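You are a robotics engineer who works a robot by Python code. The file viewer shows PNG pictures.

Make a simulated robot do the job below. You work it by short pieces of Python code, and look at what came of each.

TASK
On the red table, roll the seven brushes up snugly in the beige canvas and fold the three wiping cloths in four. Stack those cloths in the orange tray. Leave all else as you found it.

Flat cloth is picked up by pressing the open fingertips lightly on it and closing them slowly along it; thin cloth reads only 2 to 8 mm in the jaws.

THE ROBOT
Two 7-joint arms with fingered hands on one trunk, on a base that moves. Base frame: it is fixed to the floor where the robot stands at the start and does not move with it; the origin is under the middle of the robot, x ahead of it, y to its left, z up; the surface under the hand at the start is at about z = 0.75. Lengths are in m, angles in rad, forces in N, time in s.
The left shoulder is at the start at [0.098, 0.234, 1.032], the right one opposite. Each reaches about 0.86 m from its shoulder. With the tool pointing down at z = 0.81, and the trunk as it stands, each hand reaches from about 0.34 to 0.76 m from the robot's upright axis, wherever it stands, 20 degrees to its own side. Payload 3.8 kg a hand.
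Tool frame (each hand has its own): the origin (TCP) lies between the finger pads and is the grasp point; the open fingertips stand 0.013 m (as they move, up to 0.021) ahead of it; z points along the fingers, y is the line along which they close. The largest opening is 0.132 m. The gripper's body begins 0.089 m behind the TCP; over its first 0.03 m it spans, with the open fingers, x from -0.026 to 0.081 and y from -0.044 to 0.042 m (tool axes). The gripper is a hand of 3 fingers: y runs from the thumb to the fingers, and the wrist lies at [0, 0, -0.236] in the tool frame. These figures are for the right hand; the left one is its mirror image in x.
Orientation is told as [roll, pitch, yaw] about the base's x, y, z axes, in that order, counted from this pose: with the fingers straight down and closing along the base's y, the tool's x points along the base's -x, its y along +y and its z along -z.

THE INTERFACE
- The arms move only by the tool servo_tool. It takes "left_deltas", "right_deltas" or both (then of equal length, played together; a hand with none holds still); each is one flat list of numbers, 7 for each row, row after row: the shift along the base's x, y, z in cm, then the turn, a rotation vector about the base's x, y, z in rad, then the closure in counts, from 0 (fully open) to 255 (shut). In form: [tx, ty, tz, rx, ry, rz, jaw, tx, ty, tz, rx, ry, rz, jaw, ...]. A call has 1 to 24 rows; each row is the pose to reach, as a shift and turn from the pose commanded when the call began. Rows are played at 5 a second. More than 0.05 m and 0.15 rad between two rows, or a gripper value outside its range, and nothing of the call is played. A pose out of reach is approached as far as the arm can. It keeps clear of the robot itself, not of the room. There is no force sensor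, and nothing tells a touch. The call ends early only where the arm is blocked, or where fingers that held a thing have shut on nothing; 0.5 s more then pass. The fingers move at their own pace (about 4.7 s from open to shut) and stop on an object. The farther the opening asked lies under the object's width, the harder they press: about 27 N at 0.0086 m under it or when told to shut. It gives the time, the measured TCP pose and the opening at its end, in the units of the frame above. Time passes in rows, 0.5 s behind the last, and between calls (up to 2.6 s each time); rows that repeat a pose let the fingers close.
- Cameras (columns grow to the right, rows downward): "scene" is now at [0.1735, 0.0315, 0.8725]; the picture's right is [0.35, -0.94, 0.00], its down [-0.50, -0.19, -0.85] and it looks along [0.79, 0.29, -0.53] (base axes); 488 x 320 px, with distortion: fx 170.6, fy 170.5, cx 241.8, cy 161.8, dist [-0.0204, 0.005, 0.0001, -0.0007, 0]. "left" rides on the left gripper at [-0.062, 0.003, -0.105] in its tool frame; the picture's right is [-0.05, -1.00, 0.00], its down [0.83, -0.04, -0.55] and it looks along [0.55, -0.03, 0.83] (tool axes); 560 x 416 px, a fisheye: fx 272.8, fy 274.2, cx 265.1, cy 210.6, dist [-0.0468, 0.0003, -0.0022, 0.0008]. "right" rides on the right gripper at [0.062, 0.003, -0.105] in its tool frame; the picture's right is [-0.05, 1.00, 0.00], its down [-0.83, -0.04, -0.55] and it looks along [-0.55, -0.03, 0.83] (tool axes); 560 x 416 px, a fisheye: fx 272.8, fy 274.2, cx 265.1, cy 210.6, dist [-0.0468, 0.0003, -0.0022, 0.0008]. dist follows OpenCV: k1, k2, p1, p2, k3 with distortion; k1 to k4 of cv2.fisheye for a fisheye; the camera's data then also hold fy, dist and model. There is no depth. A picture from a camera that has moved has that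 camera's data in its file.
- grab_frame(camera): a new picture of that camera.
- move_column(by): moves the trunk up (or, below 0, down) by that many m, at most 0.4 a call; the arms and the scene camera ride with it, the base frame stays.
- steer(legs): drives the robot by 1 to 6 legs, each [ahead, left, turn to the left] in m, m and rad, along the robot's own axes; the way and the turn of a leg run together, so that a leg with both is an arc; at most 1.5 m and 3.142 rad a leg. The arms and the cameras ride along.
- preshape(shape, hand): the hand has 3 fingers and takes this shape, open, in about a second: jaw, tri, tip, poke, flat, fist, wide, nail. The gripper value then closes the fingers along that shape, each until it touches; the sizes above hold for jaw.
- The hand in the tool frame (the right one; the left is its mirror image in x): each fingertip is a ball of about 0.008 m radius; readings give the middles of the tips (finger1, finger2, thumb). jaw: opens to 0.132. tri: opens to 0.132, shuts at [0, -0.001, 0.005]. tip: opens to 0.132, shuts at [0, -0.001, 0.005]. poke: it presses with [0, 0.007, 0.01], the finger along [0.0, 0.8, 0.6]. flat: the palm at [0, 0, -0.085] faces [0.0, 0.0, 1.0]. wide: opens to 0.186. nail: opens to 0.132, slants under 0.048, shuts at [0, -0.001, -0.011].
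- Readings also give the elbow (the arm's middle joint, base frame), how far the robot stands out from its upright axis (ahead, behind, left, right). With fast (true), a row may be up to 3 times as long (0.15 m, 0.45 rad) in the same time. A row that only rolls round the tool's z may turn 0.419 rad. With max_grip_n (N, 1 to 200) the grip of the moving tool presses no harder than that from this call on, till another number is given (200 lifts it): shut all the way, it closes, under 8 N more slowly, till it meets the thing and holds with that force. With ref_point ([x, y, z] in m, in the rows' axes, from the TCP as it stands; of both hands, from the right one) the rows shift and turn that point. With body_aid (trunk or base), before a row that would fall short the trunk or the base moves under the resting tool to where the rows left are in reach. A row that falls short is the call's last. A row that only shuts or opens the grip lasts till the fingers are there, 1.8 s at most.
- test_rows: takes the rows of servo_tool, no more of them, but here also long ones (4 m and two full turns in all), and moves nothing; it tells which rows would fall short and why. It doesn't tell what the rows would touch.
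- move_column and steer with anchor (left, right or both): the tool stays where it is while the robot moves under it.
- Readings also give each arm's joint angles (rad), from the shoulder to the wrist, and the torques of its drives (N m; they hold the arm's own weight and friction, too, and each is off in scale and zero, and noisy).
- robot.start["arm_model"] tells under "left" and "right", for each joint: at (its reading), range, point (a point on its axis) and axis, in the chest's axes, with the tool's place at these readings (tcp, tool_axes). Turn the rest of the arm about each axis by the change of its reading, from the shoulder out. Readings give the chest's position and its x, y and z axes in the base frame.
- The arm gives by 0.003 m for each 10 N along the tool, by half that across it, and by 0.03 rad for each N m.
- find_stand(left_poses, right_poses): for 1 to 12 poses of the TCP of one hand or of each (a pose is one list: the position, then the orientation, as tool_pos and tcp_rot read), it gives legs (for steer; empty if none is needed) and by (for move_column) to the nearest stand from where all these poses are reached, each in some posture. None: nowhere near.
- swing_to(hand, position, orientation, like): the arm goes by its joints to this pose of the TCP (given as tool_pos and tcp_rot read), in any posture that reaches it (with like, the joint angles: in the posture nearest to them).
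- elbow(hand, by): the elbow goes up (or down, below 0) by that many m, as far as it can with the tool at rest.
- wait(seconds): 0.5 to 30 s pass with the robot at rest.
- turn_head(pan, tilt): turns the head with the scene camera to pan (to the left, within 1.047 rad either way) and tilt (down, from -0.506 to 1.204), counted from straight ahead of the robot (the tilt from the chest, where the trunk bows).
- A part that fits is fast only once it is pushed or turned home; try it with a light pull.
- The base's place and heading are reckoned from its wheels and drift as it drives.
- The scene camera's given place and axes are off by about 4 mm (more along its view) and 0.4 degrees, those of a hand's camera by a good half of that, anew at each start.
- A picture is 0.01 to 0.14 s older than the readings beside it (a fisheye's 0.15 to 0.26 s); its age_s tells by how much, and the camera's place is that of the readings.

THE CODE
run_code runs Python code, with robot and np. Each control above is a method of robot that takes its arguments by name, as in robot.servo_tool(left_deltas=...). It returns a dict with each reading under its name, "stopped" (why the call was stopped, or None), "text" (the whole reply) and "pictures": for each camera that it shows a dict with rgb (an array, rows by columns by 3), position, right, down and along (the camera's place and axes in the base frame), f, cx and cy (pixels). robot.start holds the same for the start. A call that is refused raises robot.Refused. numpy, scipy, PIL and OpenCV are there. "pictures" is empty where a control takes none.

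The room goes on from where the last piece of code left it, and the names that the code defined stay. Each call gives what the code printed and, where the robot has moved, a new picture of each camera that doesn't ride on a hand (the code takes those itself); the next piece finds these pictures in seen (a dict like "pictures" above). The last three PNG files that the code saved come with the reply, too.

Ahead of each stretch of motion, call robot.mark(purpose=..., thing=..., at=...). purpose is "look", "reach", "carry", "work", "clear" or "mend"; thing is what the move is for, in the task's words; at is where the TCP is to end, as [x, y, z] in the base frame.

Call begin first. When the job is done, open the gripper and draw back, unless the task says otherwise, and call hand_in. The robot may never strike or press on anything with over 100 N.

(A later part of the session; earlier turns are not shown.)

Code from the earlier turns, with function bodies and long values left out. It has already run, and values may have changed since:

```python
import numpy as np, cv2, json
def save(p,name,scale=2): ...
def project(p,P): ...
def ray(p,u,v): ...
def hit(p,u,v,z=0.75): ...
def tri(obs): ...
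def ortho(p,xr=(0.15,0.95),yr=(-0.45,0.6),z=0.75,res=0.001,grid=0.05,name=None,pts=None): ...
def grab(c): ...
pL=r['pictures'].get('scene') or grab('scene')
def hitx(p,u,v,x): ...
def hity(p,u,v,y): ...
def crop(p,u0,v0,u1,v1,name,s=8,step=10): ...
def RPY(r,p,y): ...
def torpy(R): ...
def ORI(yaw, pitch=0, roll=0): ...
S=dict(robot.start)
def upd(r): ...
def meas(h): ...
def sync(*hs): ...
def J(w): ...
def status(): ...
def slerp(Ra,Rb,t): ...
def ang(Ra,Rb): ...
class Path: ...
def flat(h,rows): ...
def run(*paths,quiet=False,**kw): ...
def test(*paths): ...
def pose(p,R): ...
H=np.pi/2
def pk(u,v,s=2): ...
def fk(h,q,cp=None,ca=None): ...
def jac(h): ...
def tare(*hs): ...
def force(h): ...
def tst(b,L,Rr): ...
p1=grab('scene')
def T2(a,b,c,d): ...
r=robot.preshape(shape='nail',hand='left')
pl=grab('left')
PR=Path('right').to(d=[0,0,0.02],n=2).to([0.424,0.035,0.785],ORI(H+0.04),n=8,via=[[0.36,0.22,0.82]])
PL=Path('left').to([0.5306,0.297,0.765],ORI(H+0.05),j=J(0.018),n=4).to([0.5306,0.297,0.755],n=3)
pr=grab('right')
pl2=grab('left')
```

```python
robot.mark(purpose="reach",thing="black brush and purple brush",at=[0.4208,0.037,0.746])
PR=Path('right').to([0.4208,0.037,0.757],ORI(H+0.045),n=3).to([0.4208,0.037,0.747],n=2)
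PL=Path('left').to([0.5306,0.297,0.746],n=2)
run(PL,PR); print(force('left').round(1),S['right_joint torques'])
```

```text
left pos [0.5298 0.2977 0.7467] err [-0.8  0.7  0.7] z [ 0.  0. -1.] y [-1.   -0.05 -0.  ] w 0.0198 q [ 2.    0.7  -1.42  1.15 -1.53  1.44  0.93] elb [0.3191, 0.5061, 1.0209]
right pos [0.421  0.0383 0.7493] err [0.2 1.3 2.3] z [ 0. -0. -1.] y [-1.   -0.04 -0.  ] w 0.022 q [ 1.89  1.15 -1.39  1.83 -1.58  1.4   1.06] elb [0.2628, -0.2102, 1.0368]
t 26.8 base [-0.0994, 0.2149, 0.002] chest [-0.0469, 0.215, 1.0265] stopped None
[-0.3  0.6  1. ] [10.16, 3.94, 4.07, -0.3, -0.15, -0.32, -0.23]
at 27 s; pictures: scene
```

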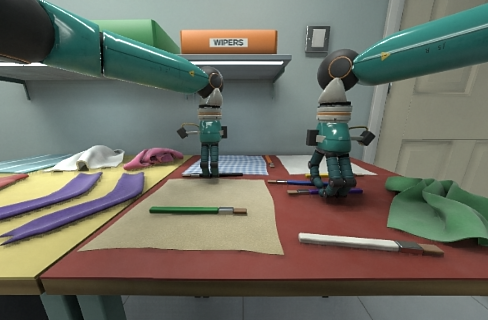

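```python
run(Path('left').hold(3,j=255),Path('right').to(d=[0,0,0.001],n=1,j=255).hold(2),max_grip_n=5); print(S['left_fingertips'],S['right_fingertips'])
robot.mark(purpose="carry",thing="black brush and purple brush",at=[0.42,0.037,0.775])
run(Path('left').to(d=[0,0,0.024],n=3),Path('right').to(d=[0,0,0.024],n=3))
pr=grab('right'); pl2=grab('left'); save(pl2,'l.png');save(pr,'r.png')
```

```text
left pos [0.53   0.2977 0.7469] err [-0.6  0.7  0.9] z [ 0.  0. -1.] y [-1.   -0.05 -0.  ] w 0.0079 q [ 2.    0.7  -1.42  1.15 -1.53  1.44  0.93] elb [0.3191, 0.5061, 1.0209]
right pos [0.4205 0.0381 0.7489] err [-0.3  1.1  0.9] z [-0. -0. -1.] y [-1.   -0.04  0.  ] w 0.0079 q [ 1.89  1.15 -1.39  1.83 -1.57  1.4   1.06] elb [0.2631, -0.2101, 1.0361]
t 27.9 base [-0.0994, 0.2149, 0.002] chest [-0.0466, 0.215, 1.0264] stopped None
[[-0.0119, 0.0112, -0.0104], [0.0125, 0.011, -0.0111], [0.0008, -0.0134, -0.0129]] [[0.0113, 0.0109, -0.0115], [-0.0112, 0.011, -0.0108], [-0.0001, -0.0137, -0.0121]]
left pos [0.5298 0.2975 0.7704] err [-0.8  0.5  0.4] z [ 0.  0. -1.] y [-1.   -0.05 -0.  ] w 0.0072 q [ 2.03  0.72 -1.4   1.16 -1.52  1.48  0.94] elb [0.319, 0.5079, 1.0331]
right pos [0.4198 0.0377 0.7727] err [-1.   0.7  0.7] z [-0. -0. -1.] y [-1.   -0.04  0.  ] w 0.0061 q [ 1.92  1.17 -1.37  1.84 -1.54  1.44  1.06] elb [0.261, -0.2119, 1.0471]
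t 28.9 base [-0.0994, 0.2149, 0.002] chest [-0.0466, 0.215, 1.0265] stopped None
at 29 s; pictures: scene, l.png, r.png
```

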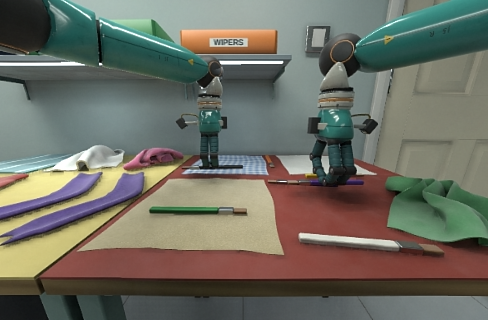

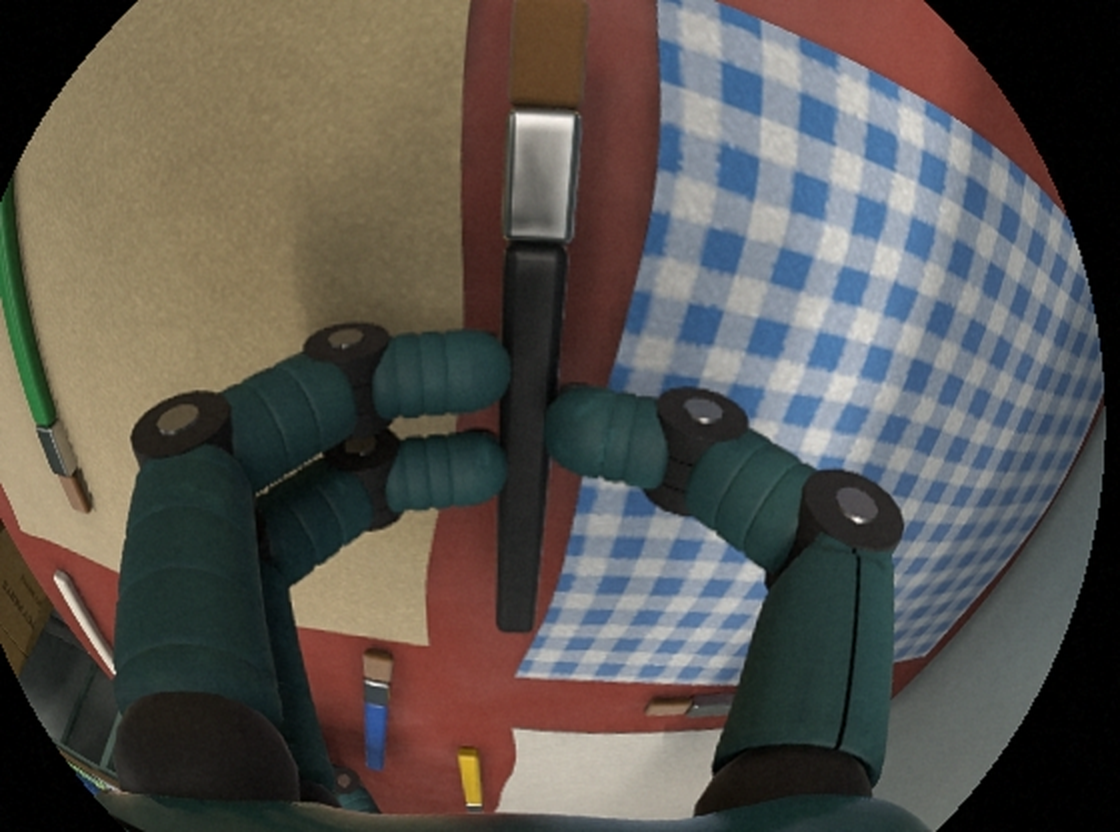

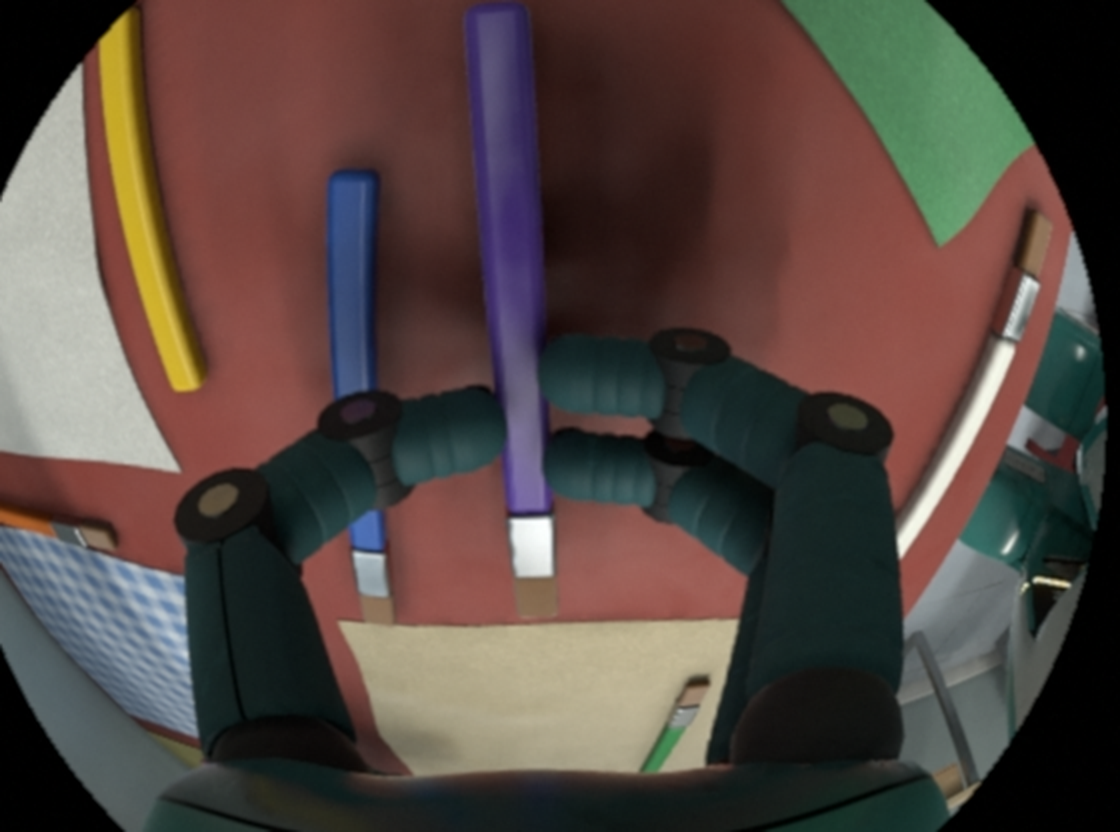

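```python
robot.mark(purpose="carry",thing="black brush",at=[0.357,0.283,0.759])
PL=Path('left').to([0.357,0.283,0.766],ORI(H),n=8,via=[[0.48,0.295,0.79],[0.38,0.285,0.79]])
PR=Path('right').to([0.39,0.07,0.79],ORI(H),n=8)
run(PL,PR)
pl=grab('left'); save(pl,'l.png')
ortho(pl,xr=(0.30,0.42),yr=(0.15,0.42),z=0.757,res=0.00025,grid=0.01,name='b.png');
```

```text
left pos [0.3564 0.2838 0.7663] err [-0.6  0.8  0.3] z [-0.  0. -1.] y [-1.  0.  0.] w 0.0072 q [ 2.01  0.93 -1.42  1.96 -1.57  1.44  1.47] elb [0.2991, 0.5741, 1.0438]
right pos [0.3889 0.0705 0.7905] err [-1.1  0.5  0.5] z [-0. -0. -1.] y [-1. -0.  0.] w 0.0056 q [ 1.96  1.14 -1.35  1.94 -1.52  1.48  1.25] elb [0.2691, -0.2011, 1.053]
t 30.9 base [-0.0994, 0.2149, 0.002] chest [-0.0463, 0.2149, 1.0257] stopped None
at 31 s; pictures: scene, l.png, b.png
```

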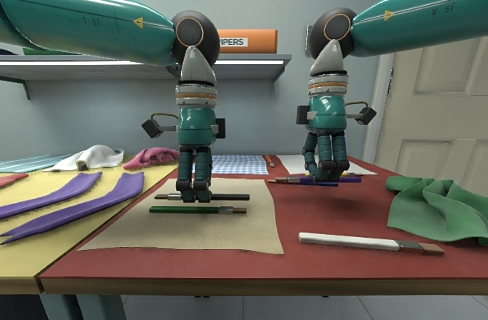

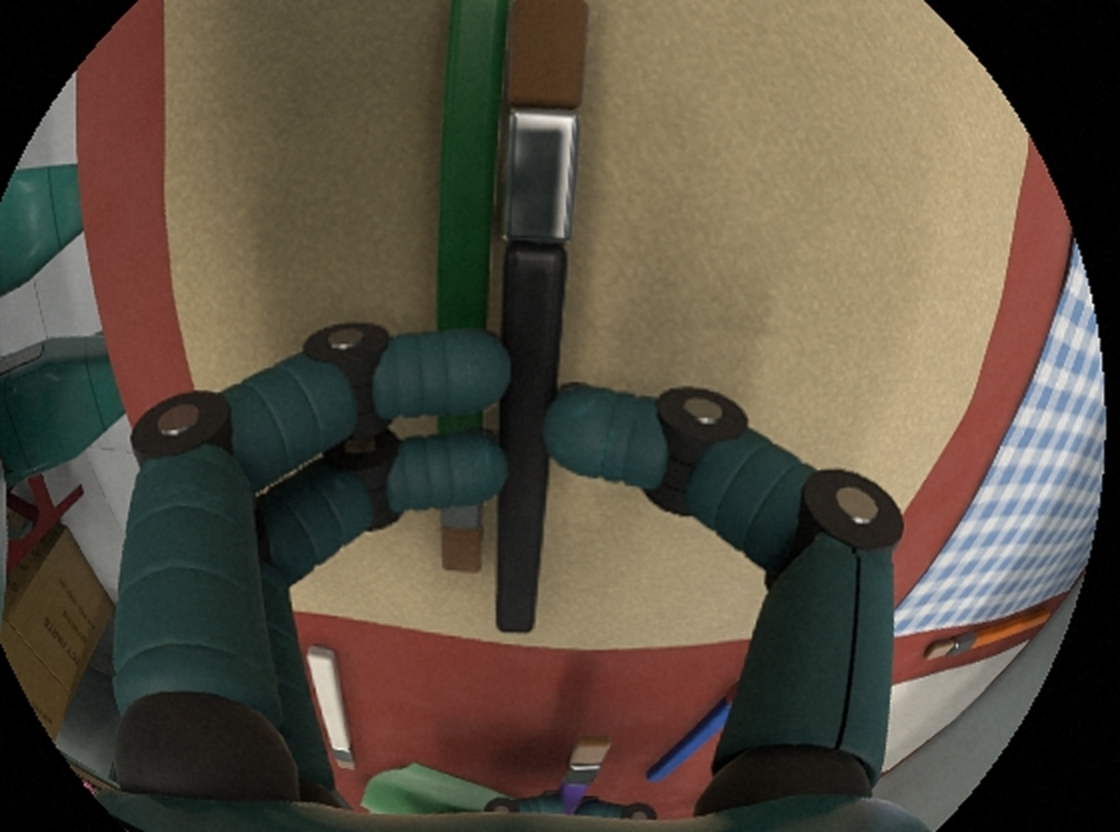

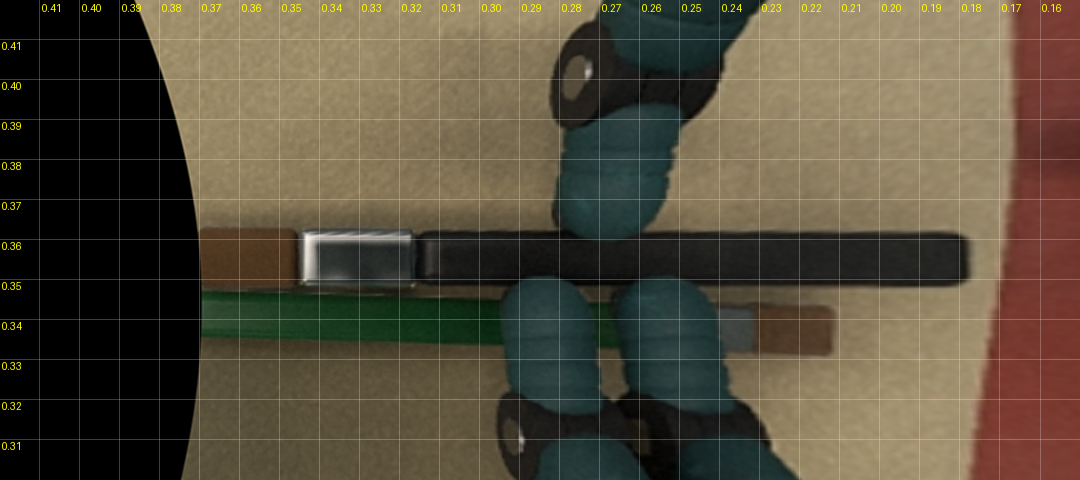

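```python
robot.mark(purpose="carry",thing="black brush",at=[0.3538,0.284,0.759])
run(Path('left').to([0.3538,0.284,0.759],ORI(H-0.028),n=2).hold(1).hold(2,j=J(0.022)),quiet=True); print(S['left_tool_pos'],S['left_width'])
robot.mark(purpose="carry",thing="purple brush",at=[0.366,0.288,0.762])
PL=Path('left').to(d=[0,0,0.02],n=2).to([0.30,0.50,0.85],ORI(H),n=8,via=[[0.34,0.36,0.85]])
PR=Path('right').hold(3).to([0.367,0.290,0.768],ORI(H-0.028),n=9,via=[[0.37,0.27,0.80]])
run(PL,PR)
pr=grab('right'); save(pr,'r.png')
ortho(pr,xr=(0.30,0.42),yr=(0.15,0.42),z=0.759,res=0.00025,grid=0.01,name='b.png');
```

```text
[0.3531, 0.2845, 0.7591] 0.0211
left pos [0.2993 0.5003 0.8507] err [-0.7  0.3  0.7] z [ 0.01  0.   -1.  ] y [-1.  0. -0.] w 0.0212 q [ 1.94  1.73 -1.25  2.3  -1.34  1.49  1.03] elb [0.121, 0.7408, 1.1051]
right pos [0.3665 0.2913 0.7681] err [-0.5  1.3  0.1] z [ 0.  0. -1.] y [-1.    0.03  0.  ] w 0.0056 q [ 2.08  0.5  -1.4   1.57 -1.57  1.48  1.56] elb [0.325, -0.0039, 1.03]
t 35.7 base [-0.0994, 0.2149, 0.002] chest [-0.0465, 0.2151, 1.0266] stopped None
at 36 s; pictures: scene, r.png, b.png
```

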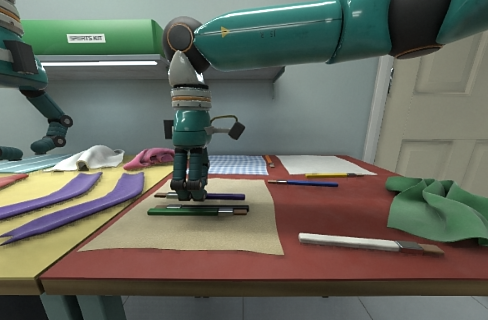

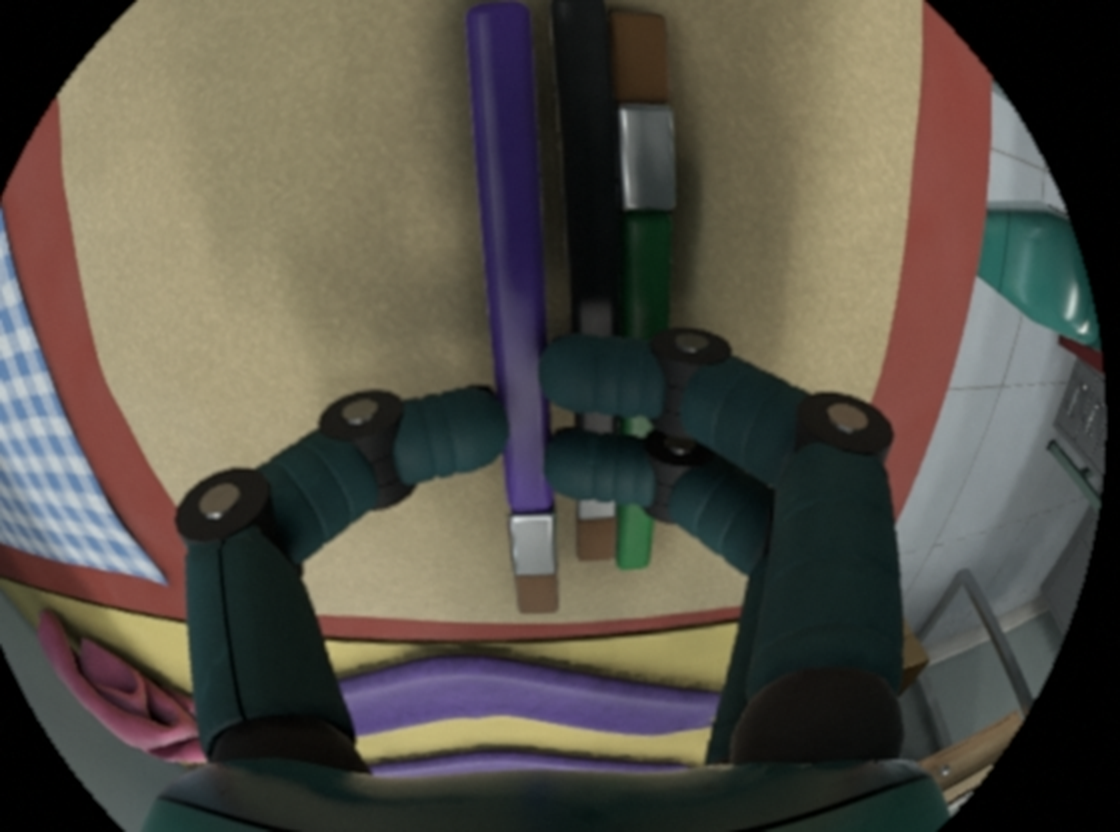

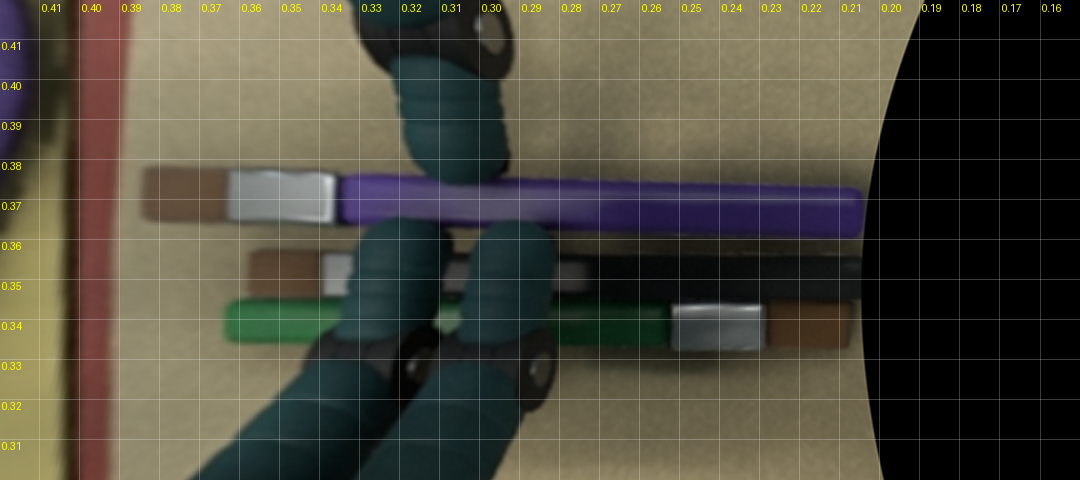

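```python
run(Path('right').to([0.3618,0.289,0.760],ORI(H-0.01),n=2).hold(1).hold(2,j=J(0.022)),quiet=True); print(S['right_tool_pos'],S['right_width'])
robot.mark(purpose="reach",thing="blue brush",at=[0.4695,0.07,0.748])
run(Path('right').to(d=[0,0,0.018],n=2).to([0.4695,0.07,0.772],ORI(H-0.13),n=8,via=[[0.40,0.22,0.81],[0.4695,0.08,0.80]]))
pr=grab('right'); save(pr,'r.png')
ortho(pr,xr=(0.42,0.57),yr=(-0.10,0.17),z=0.757,res=0.00025,grid=0.01,name='b.png');
```

```text
[0.3616, 0.2895, 0.7604] 0.0211
left pos [0.2992 0.5007 0.8505] err [-0.8  0.7  0.5] z [ 0.01  0.   -1.  ] y [-1.  0. -0.] w 0.0212 q [ 1.93  1.73 -1.25  2.3  -1.35  1.48  1.03] elb [0.121, 0.7408, 1.1051]
right pos [0.4692 0.0704 0.7725] err [-0.3  0.4  0.5] z [-0.  0. -1.] y [-0.99  0.13  0.  ] w 0.0211 q [ 1.95  1.   -1.36  1.58 -1.54  1.47  1.15] elb [0.2891, -0.1671, 1.0379]
t 40.1 base [-0.0994, 0.2149, 0.002] chest [-0.0467, 0.215, 1.0278] stopped None
at 40 s; pictures: scene, r.png, b.png
```

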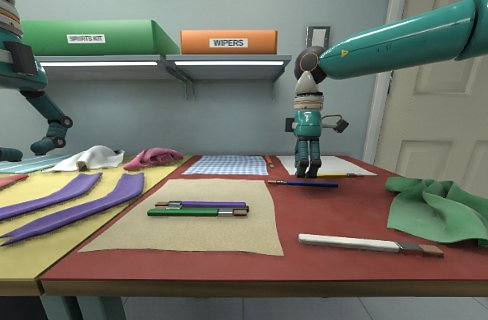

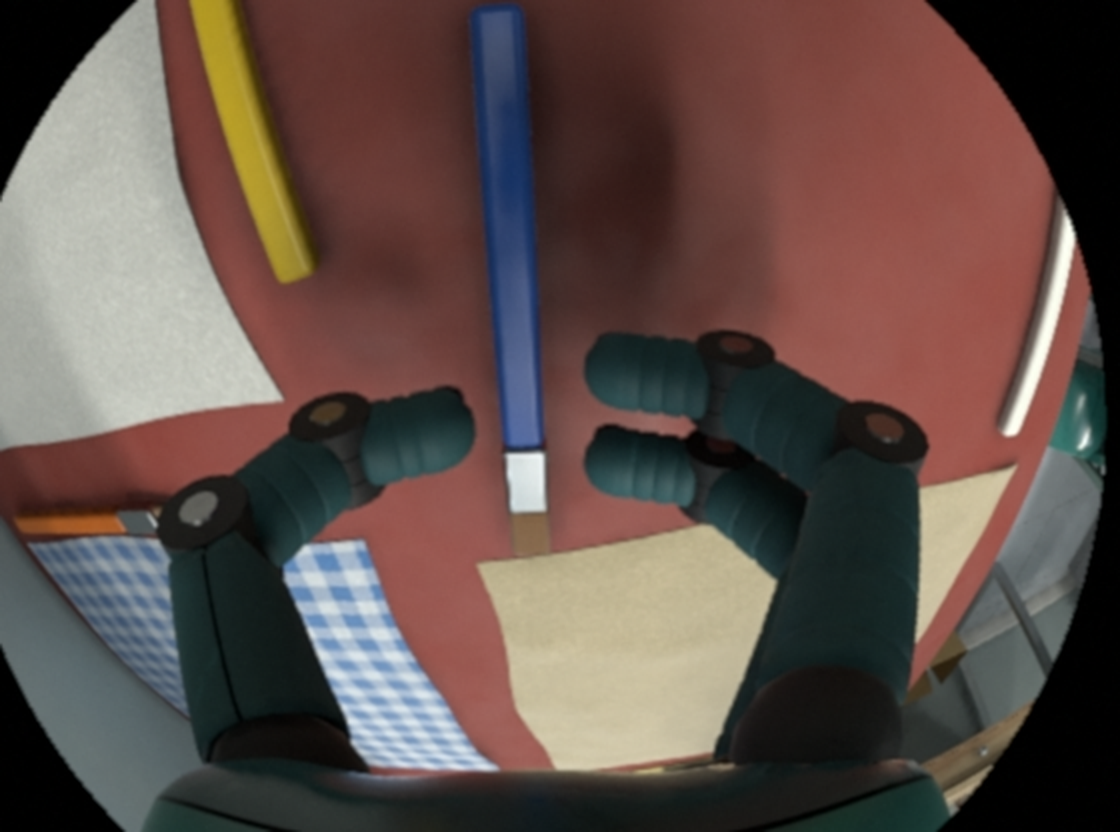

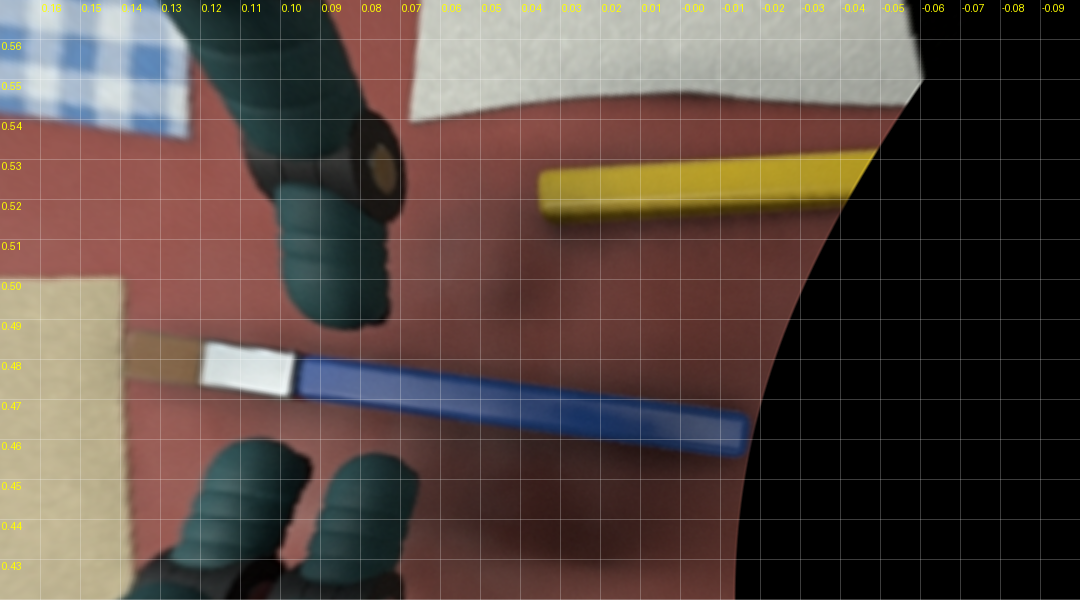

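```python
def pick(h,x,y,R,z=0.7472):
    run(Path(h).to([x,y,z+0.006],R,n=2).to([x,y,z],n=2),quiet=True); print('down',S[h+'_tool_pos'])
    run(Path(h).hold(3,j=255),max_grip_n=5,quiet=True); print('shut',S[h+'_width'],S[h+'_fingertips'])
pick('right',0.4712,0.066,ORI(H-0.13))
robot.mark(purpose="carry",thing="blue brush",at=[0.338,0.286,0.76])
run(Path('right').to(d=[0,0,0.016],n=2).to([0.339,0.286,0.772],ORI(H-0.01),n=9,via=[[0.46,0.08,0.80],[0.345,0.27,0.80]]))
def stackpic():
    p=grab('right'); save(p,'r.png')
    ortho(p,xr=(0.30,0.42),yr=(0.15,0.42),z=0.759,res=0.00025,grid=0.01,name='b.png'); return p
pr=stackpic()
```

```text
down [0.4704, 0.0665, 0.7473]
shut 0.0083 [[0.0112, 0.0111, -0.0106], [-0.0119, 0.0107, -0.011], [0.0, -0.0142, -0.012]]
left pos [0.2993 0.5007 0.8504] err [-0.7  0.7  0.4] z [ 0.  0. -1.] y [-1.  0. -0.] w 0.0212 q [ 1.99  1.73 -1.31  2.3  -1.34  1.48  1.02] elb [0.1209, 0.7401, 1.107]
right pos [0.3386 0.2868 0.7727] err [-0.4  0.8  0.7] z [ 0.  0. -1.] y [-1.    0.01 -0.  ] w 0.0061 q [ 2.09  0.52 -1.4   1.7  -1.56  1.48  1.64] elb [0.3252, -0.0109, 1.0369]
t 45.3 base [-0.0994, 0.2149, 0.002] chest [-0.0463, 0.2149, 1.0264] stopped None
at 45 s; pictures: scene, r.png, b.png
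```

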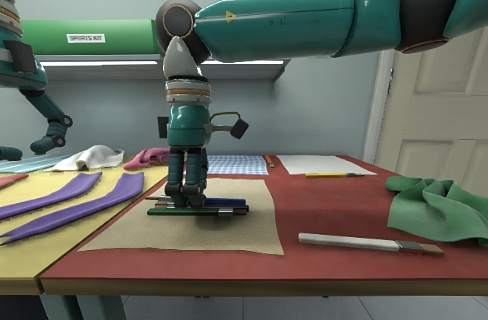

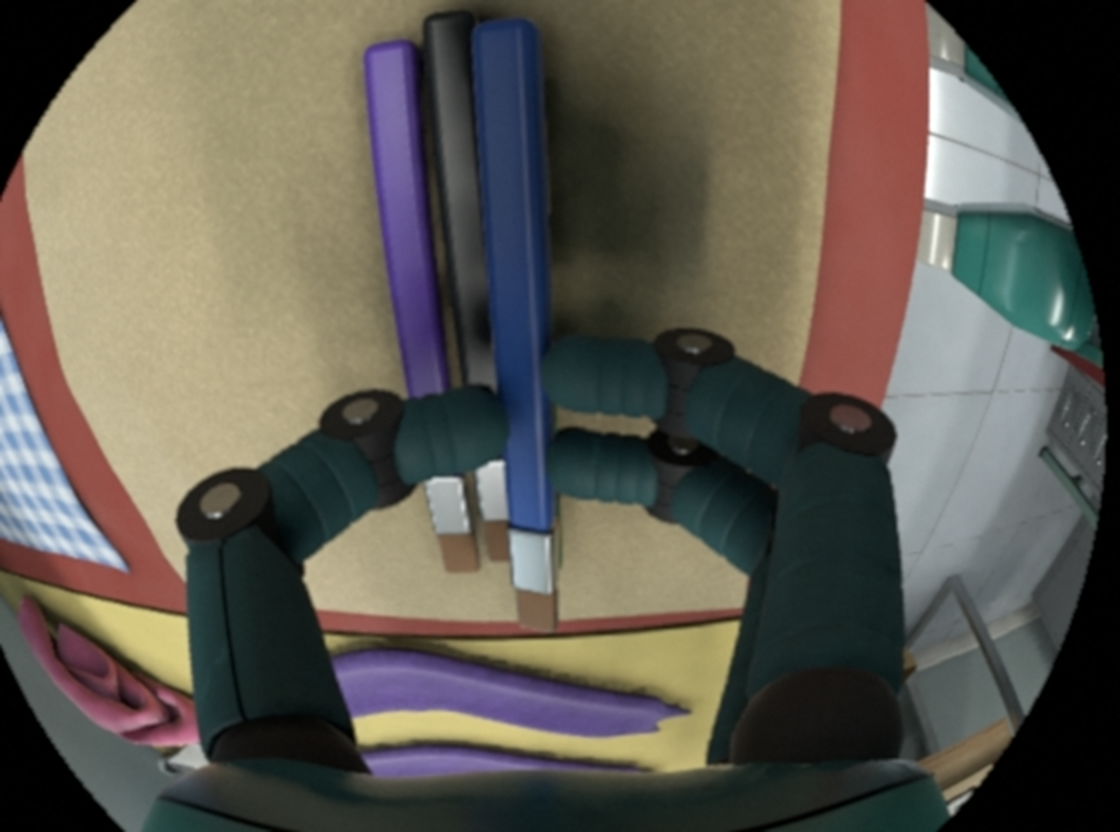

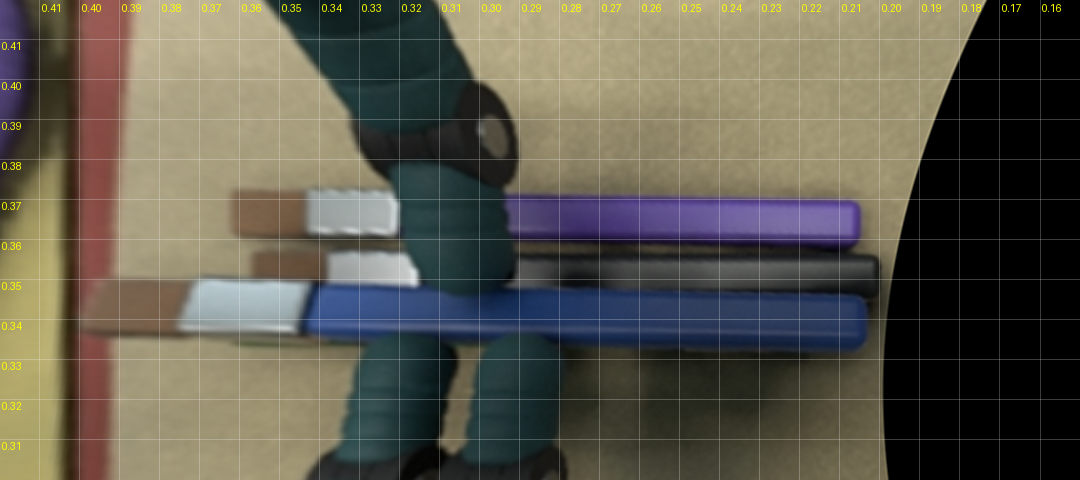

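```python
run(Path('right').to([0.3395,0.285,0.760],ORI(H-0.002),n=3).hold(1).hold(2,j=J(0.022)),quiet=True); print(S['right_tool_pos'],S['right_width'])
robot.mark(purpose="reach",thing="yellow brush",at=[0.526,-0.044,0.748])
run(Path('right').to(d=[0,0,0.018],n=2).to([0.526,-0.044,0.772],ORI(H+0.06),n=11,via=[[0.38,0.2,0.81],[0.52,-0.03,0.80]]))
pr=grab('right'); save(pr,'r.png')
ortho(pr,xr=(0.47,0.60),yr=(-0.17,0.10),z=0.757,res=0.00025,grid=0.01,name='b.png');
```

```text
[0.3389, 0.2858, 0.7606] 0.0214
left pos [0.2992 0.5007 0.8505] err [-0.8  0.7  0.5] z [ 0.01  0.   -1.  ] y [-1.  0. -0.] w 0.0212 q [ 1.98  1.73 -1.31  2.3  -1.35  1.48  1.03] elb [0.121, 0.74, 1.1082]
right pos [ 0.5254 -0.0444  0.7718] err [-0.6 -0.4 -0.2] z [-0. -0. -1.] y [-1.   -0.06  0.  ] w 0.0214 q [ 1.92  1.11 -1.37  1.32 -1.5   1.46  0.58] elb [0.2719, -0.1969, 1.039]
t 50.6 base [-0.0994, 0.2149, 0.002] chest [-0.0466, 0.2151, 1.0273] stopped None
at 51 s; pictures: scene, r.png, b.png
```

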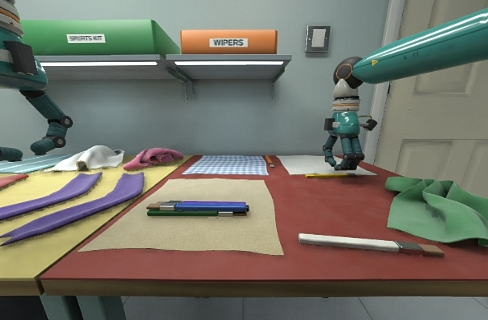

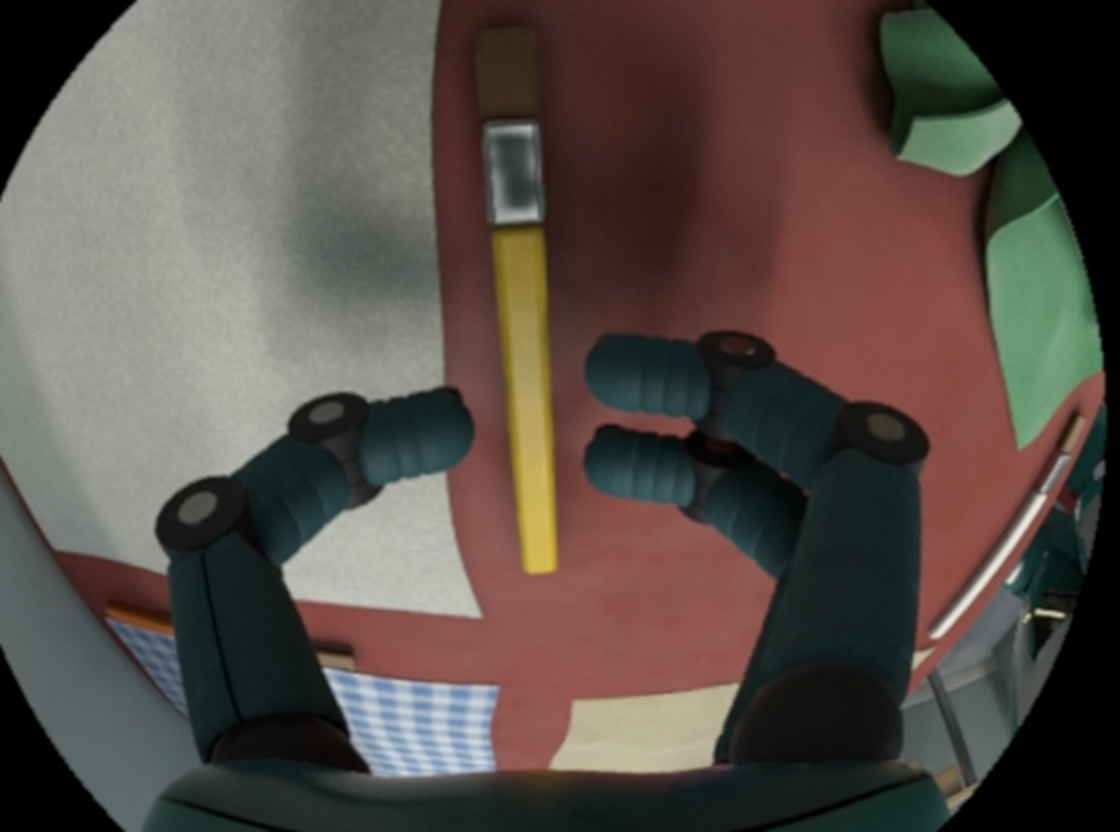

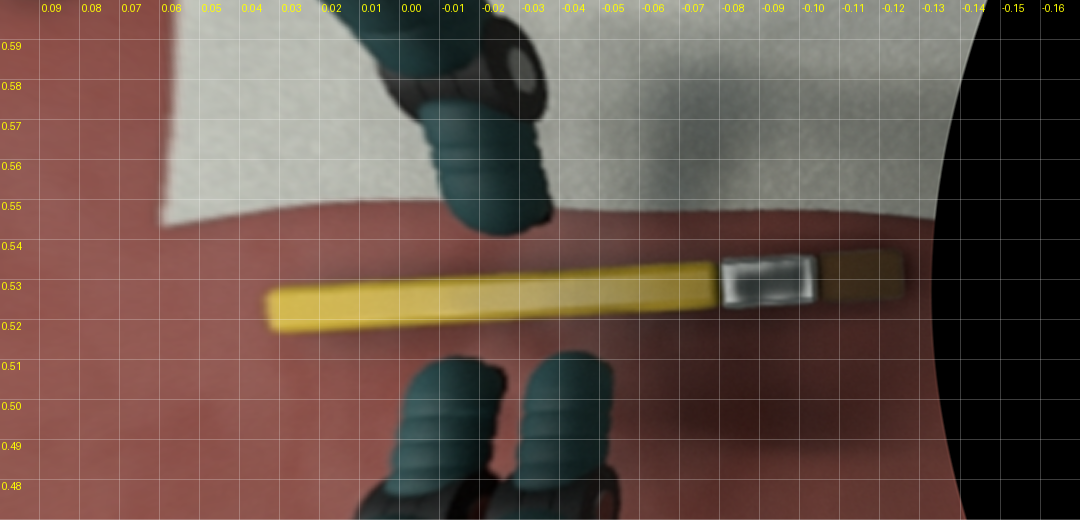

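```python
pick('right',0.5265,-0.045,ORI(H+0.057),z=0.7465)
robot.mark(purpose="carry",thing="yellow brush",at=[0.352,0.285,0.768])
run(Path('right').to(d=[0,0,0.016],n=2).to([0.352,0.285,0.777],ORI(H-0.005),n=11,via=[[0.51,-0.03,0.80],[0.36,0.26,0.81]]))
pr=stackpic()
```

```text
down [0.5257, -0.0441, 0.7467]
shut 0.0088 [[0.0132, 0.0113, -0.0108], [-0.0121, 0.01, -0.0111], [0.0005, -0.0142, -0.0136]]
left pos [0.2992 0.5005 0.8505] err [-0.8  0.5  0.5] z [ 0.  0. -1.] y [-1.  0. -0.] w 0.0212 q [ 1.98  1.73 -1.31  2.3  -1.35  1.48  1.03] elb [0.121, 0.74, 1.1082]
right pos [0.3509 0.2858 0.7776] err [-1.1  0.8  0.6] z [-0.    0.01 -1.  ] y [-1.  0.  0.] w 0.0086 q [ 2.09  0.53 -1.4   1.65 -1.55  1.48  1.58] elb [0.3251, -0.0121, 1.038]
t 56.2 base [-0.0994, 0.2149, 0.002] chest [-0.0467, 0.2149, 1.0278] stopped None
at 56 s; pictures: scene, r.png, b.png
```

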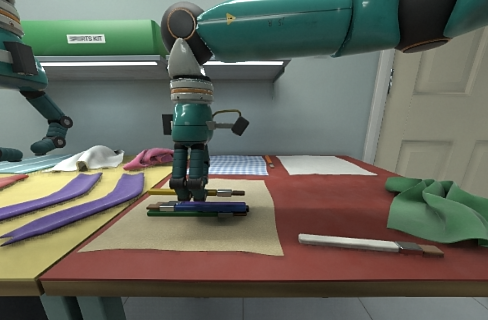

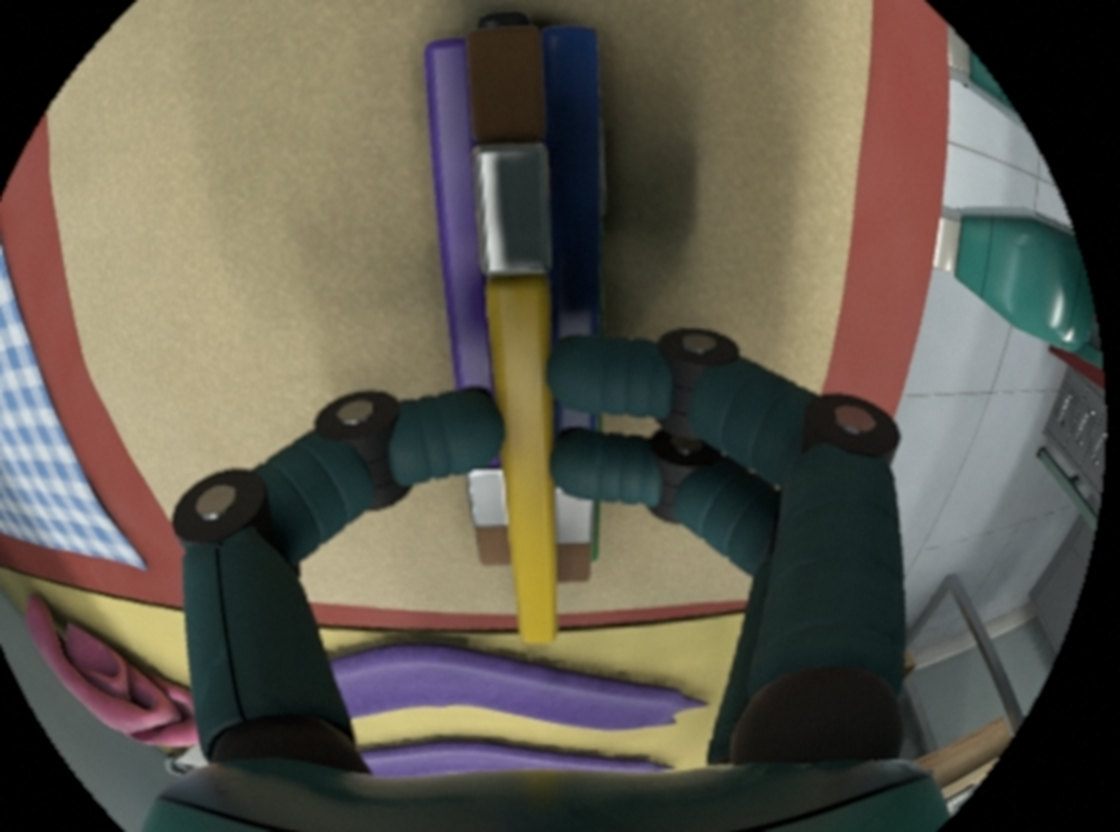

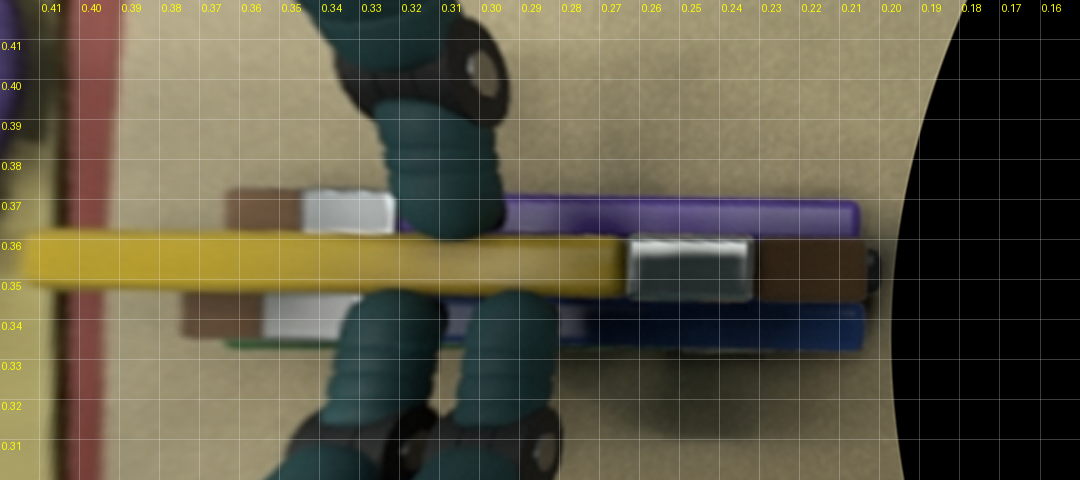

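```python
run(Path('right').to([0.3528,0.2845,0.768],ORI(H-0.003),n=2).hold(1).hold(2,j=J(0.022)),quiet=True); print(S['right_tool_pos'],S['right_width'])
robot.mark(purpose="reach",thing="white brush",at=[0.264,0.056,0.748])
run(Path('right').to(d=[0,0,0.016],n=2).to([0.264,0.056,0.772],ORI(H-0.145),n=8,via=[[0.34,0.2,0.81],[0.27,0.07,0.80]]))
pr=grab('right'); save(pr,'r.png')
ortho(pr,xr=(0.20,0.33),yr=(-0.08,0.19),z=0.757,res=0.00025,grid=0.01,name='b.png');
```

```text
[0.352, 0.2849, 0.7682] 0.022
left pos [0.2992 0.5008 0.8505] err [-0.8  0.8  0.5] z [ 0.  0. -1.] y [-1.  0. -0.] w 0.0212 q [ 1.98  1.73 -1.31  2.3  -1.35  1.47  1.03] elb [0.1209, 0.74, 1.11]
right pos [0.2631 0.0566 0.7725] err [-0.9  0.6  0.5] z [ 0.  0. -1.] y [-0.99  0.14  0.  ] w 0.0221 q [ 1.89  1.28 -1.37  2.42 -1.61  1.41  1.73] elb [0.2381, -0.239, 1.055]
t 60.6 base [-0.0994, 0.2149, 0.002] chest [-0.0468, 0.2152, 1.0292] stopped None
at 61 s; pictures: scene, r.png, b.png
```

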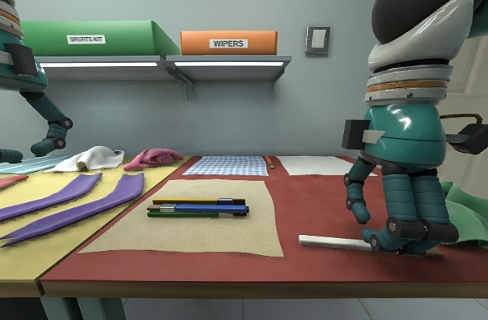

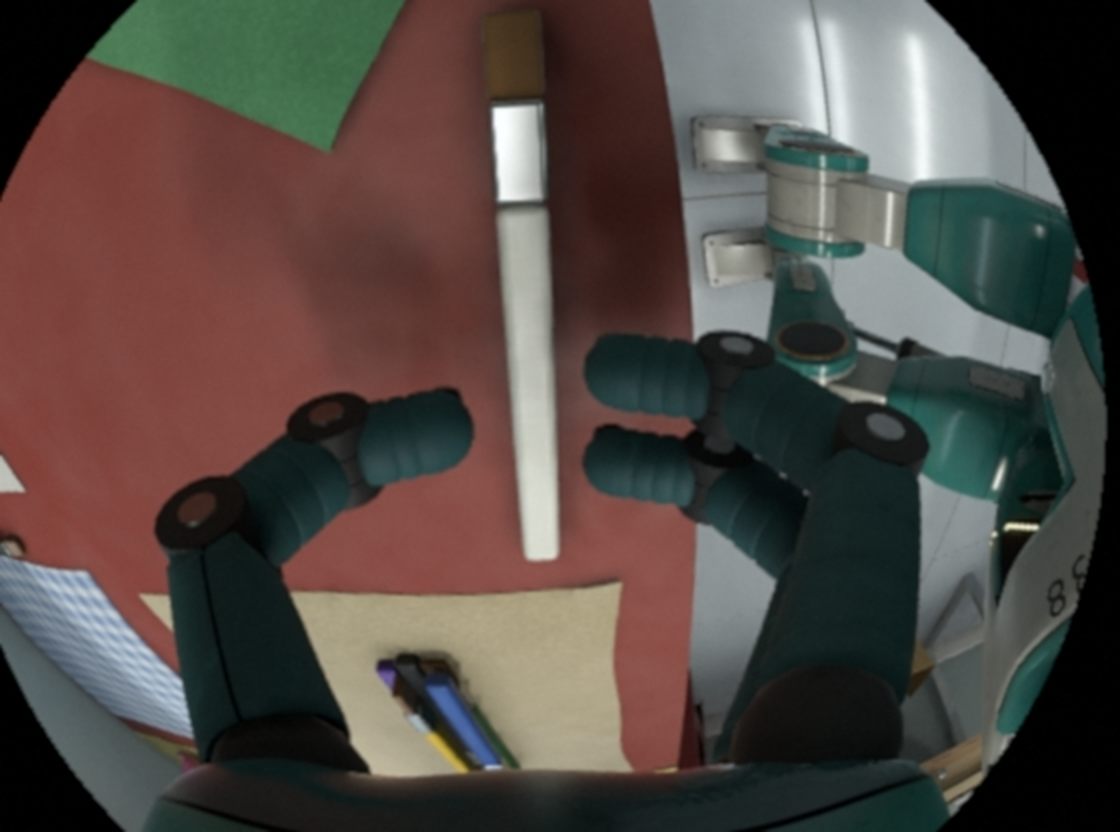

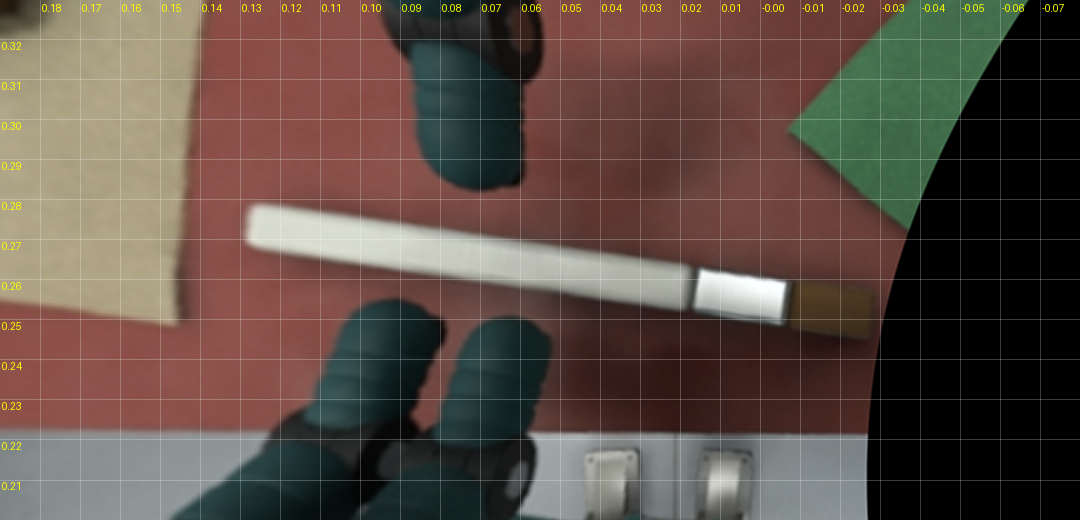

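```python
pick('right',0.2635,0.052,ORI(H-0.143),z=0.7475)
robot.mark(purpose="carry",thing="white brush",at=[0.364,0.285,0.768])
run(Path('right').to(d=[0,0,0.016],n=2).to([0.364,0.285,0.778],ORI(H-0.005),n=9,via=[[0.28,0.07,0.81],[0.36,0.26,0.81]]))
pr=stackpic()
```

```text
down [0.263, 0.0532, 0.7477]
shut 0.0086 [[0.0117, 0.0105, -0.0112], [-0.0119, 0.0107, -0.0108], [-0.0005, -0.0137, -0.0132]]
left pos [0.2993 0.5006 0.8504] err [-0.7  0.6  0.4] z [ 0.  0. -1.] y [-1.  0. -0.] w 0.0212 q [ 1.99  1.73 -1.31  2.3  -1.34  1.48  1.03] elb [0.1209, 0.74, 1.107]
right pos [0.3639 0.2859 0.7785] err [-0.1  0.9  0.5] z [ 0.  0. -1.] y [-1.    0.01 -0.  ] w 0.007 q [ 2.1   0.52 -1.4   1.61 -1.55  1.48  1.55] elb [0.325, -0.01, 1.039]
t 65.9 base [-0.0994, 0.2149, 0.002] chest [-0.0464, 0.2152, 1.0262] stopped None
at 66 s; pictures: scene, r.png, b.png
```

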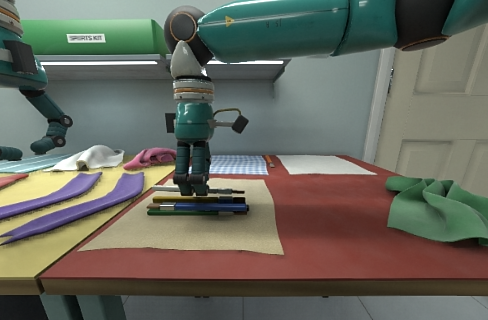

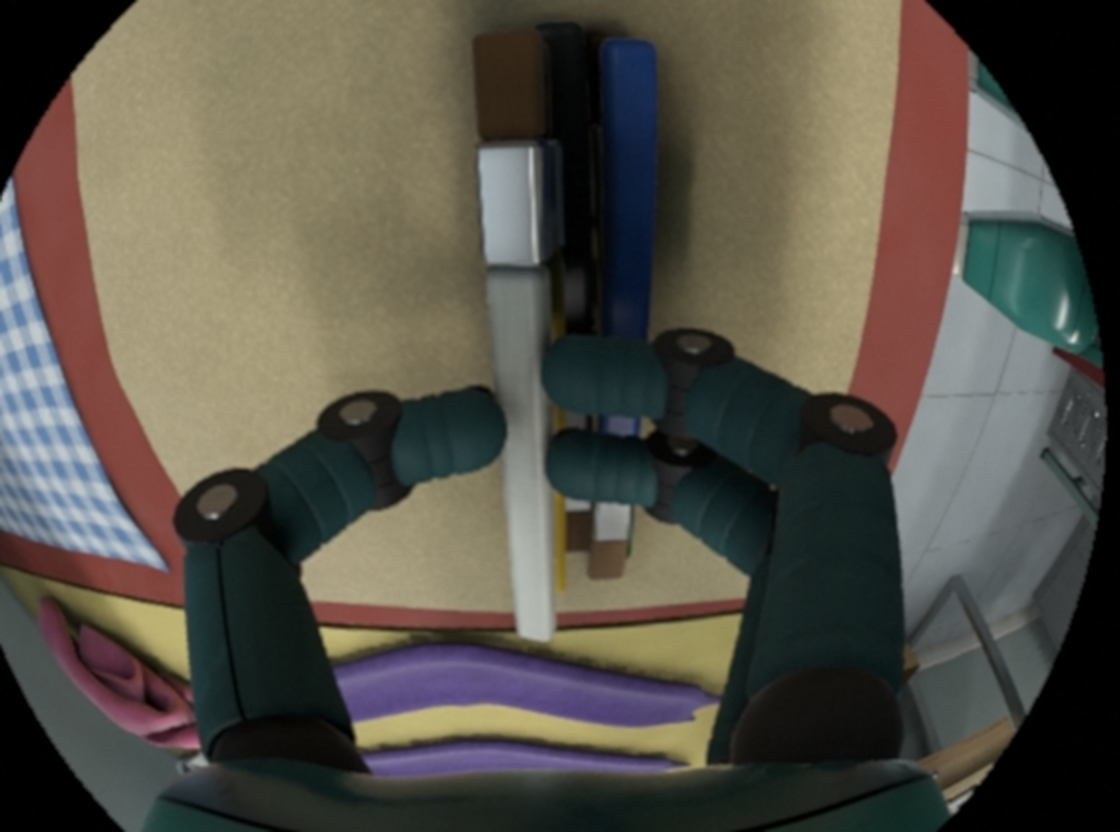

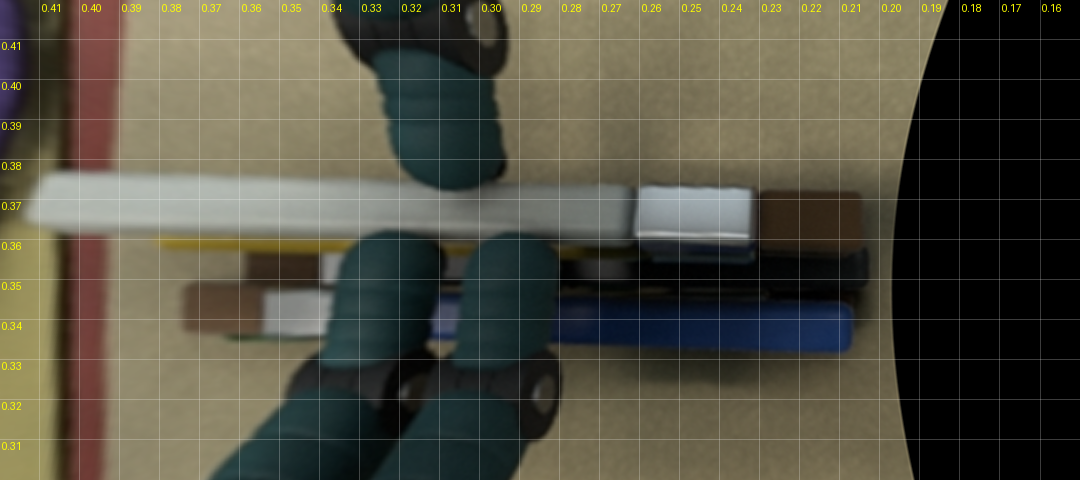

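```python
run(Path('right').to([0.3492,0.2845,0.776],ORI(H-0.005),n=2).to([0.3492,0.2845,0.769],n=2).hold(1).hold(2,j=J(0.021)),quiet=True); print(S['right_tool_pos'],S['right_width'])
robot.mark(purpose="reach",thing="orange brush",at=[0.645,0.113,0.749])
run(Path('right').to(d=[0,0,0.016],n=2).to([0.595,0.113,0.772],ORI(0,-0.2),n=12,via=[[0.38,0.22,0.82],[0.50,0.113,0.80]]))
pr=grab('right'); save(pr,'r.png')
ortho(pr,xr=(0.54,0.80),yr=(0.02,0.20),z=0.756,res=0.0003,grid=0.01,name='b.png');
```

```text
[0.349, 0.2851, 0.7696] 0.0205
left pos [0.2993 0.5006 0.8504] err [-0.7  0.6  0.4] z [ 0.  0. -1.] y [-1.  0. -0.] w 0.0212 q [ 1.98  1.73 -1.31  2.3  -1.34  1.48  1.03] elb [0.1211, 0.7398, 1.108]
right pos [0.5945 0.114  0.7719] err [-0.5  1.  -0.1] z [ 0.19  0.   -0.98] y [0. 1. 0.] w 0.0205 q [ 2.01  0.71 -1.39  1.07 -1.66  1.35  2.39] elb [0.3199, -0.0769, 1.028]
t 71.5 base [-0.0994, 0.2149, 0.002] chest [-0.0465, 0.2153, 1.0267] stopped None
at 71 s; pictures: scene, r.png, b.png
```

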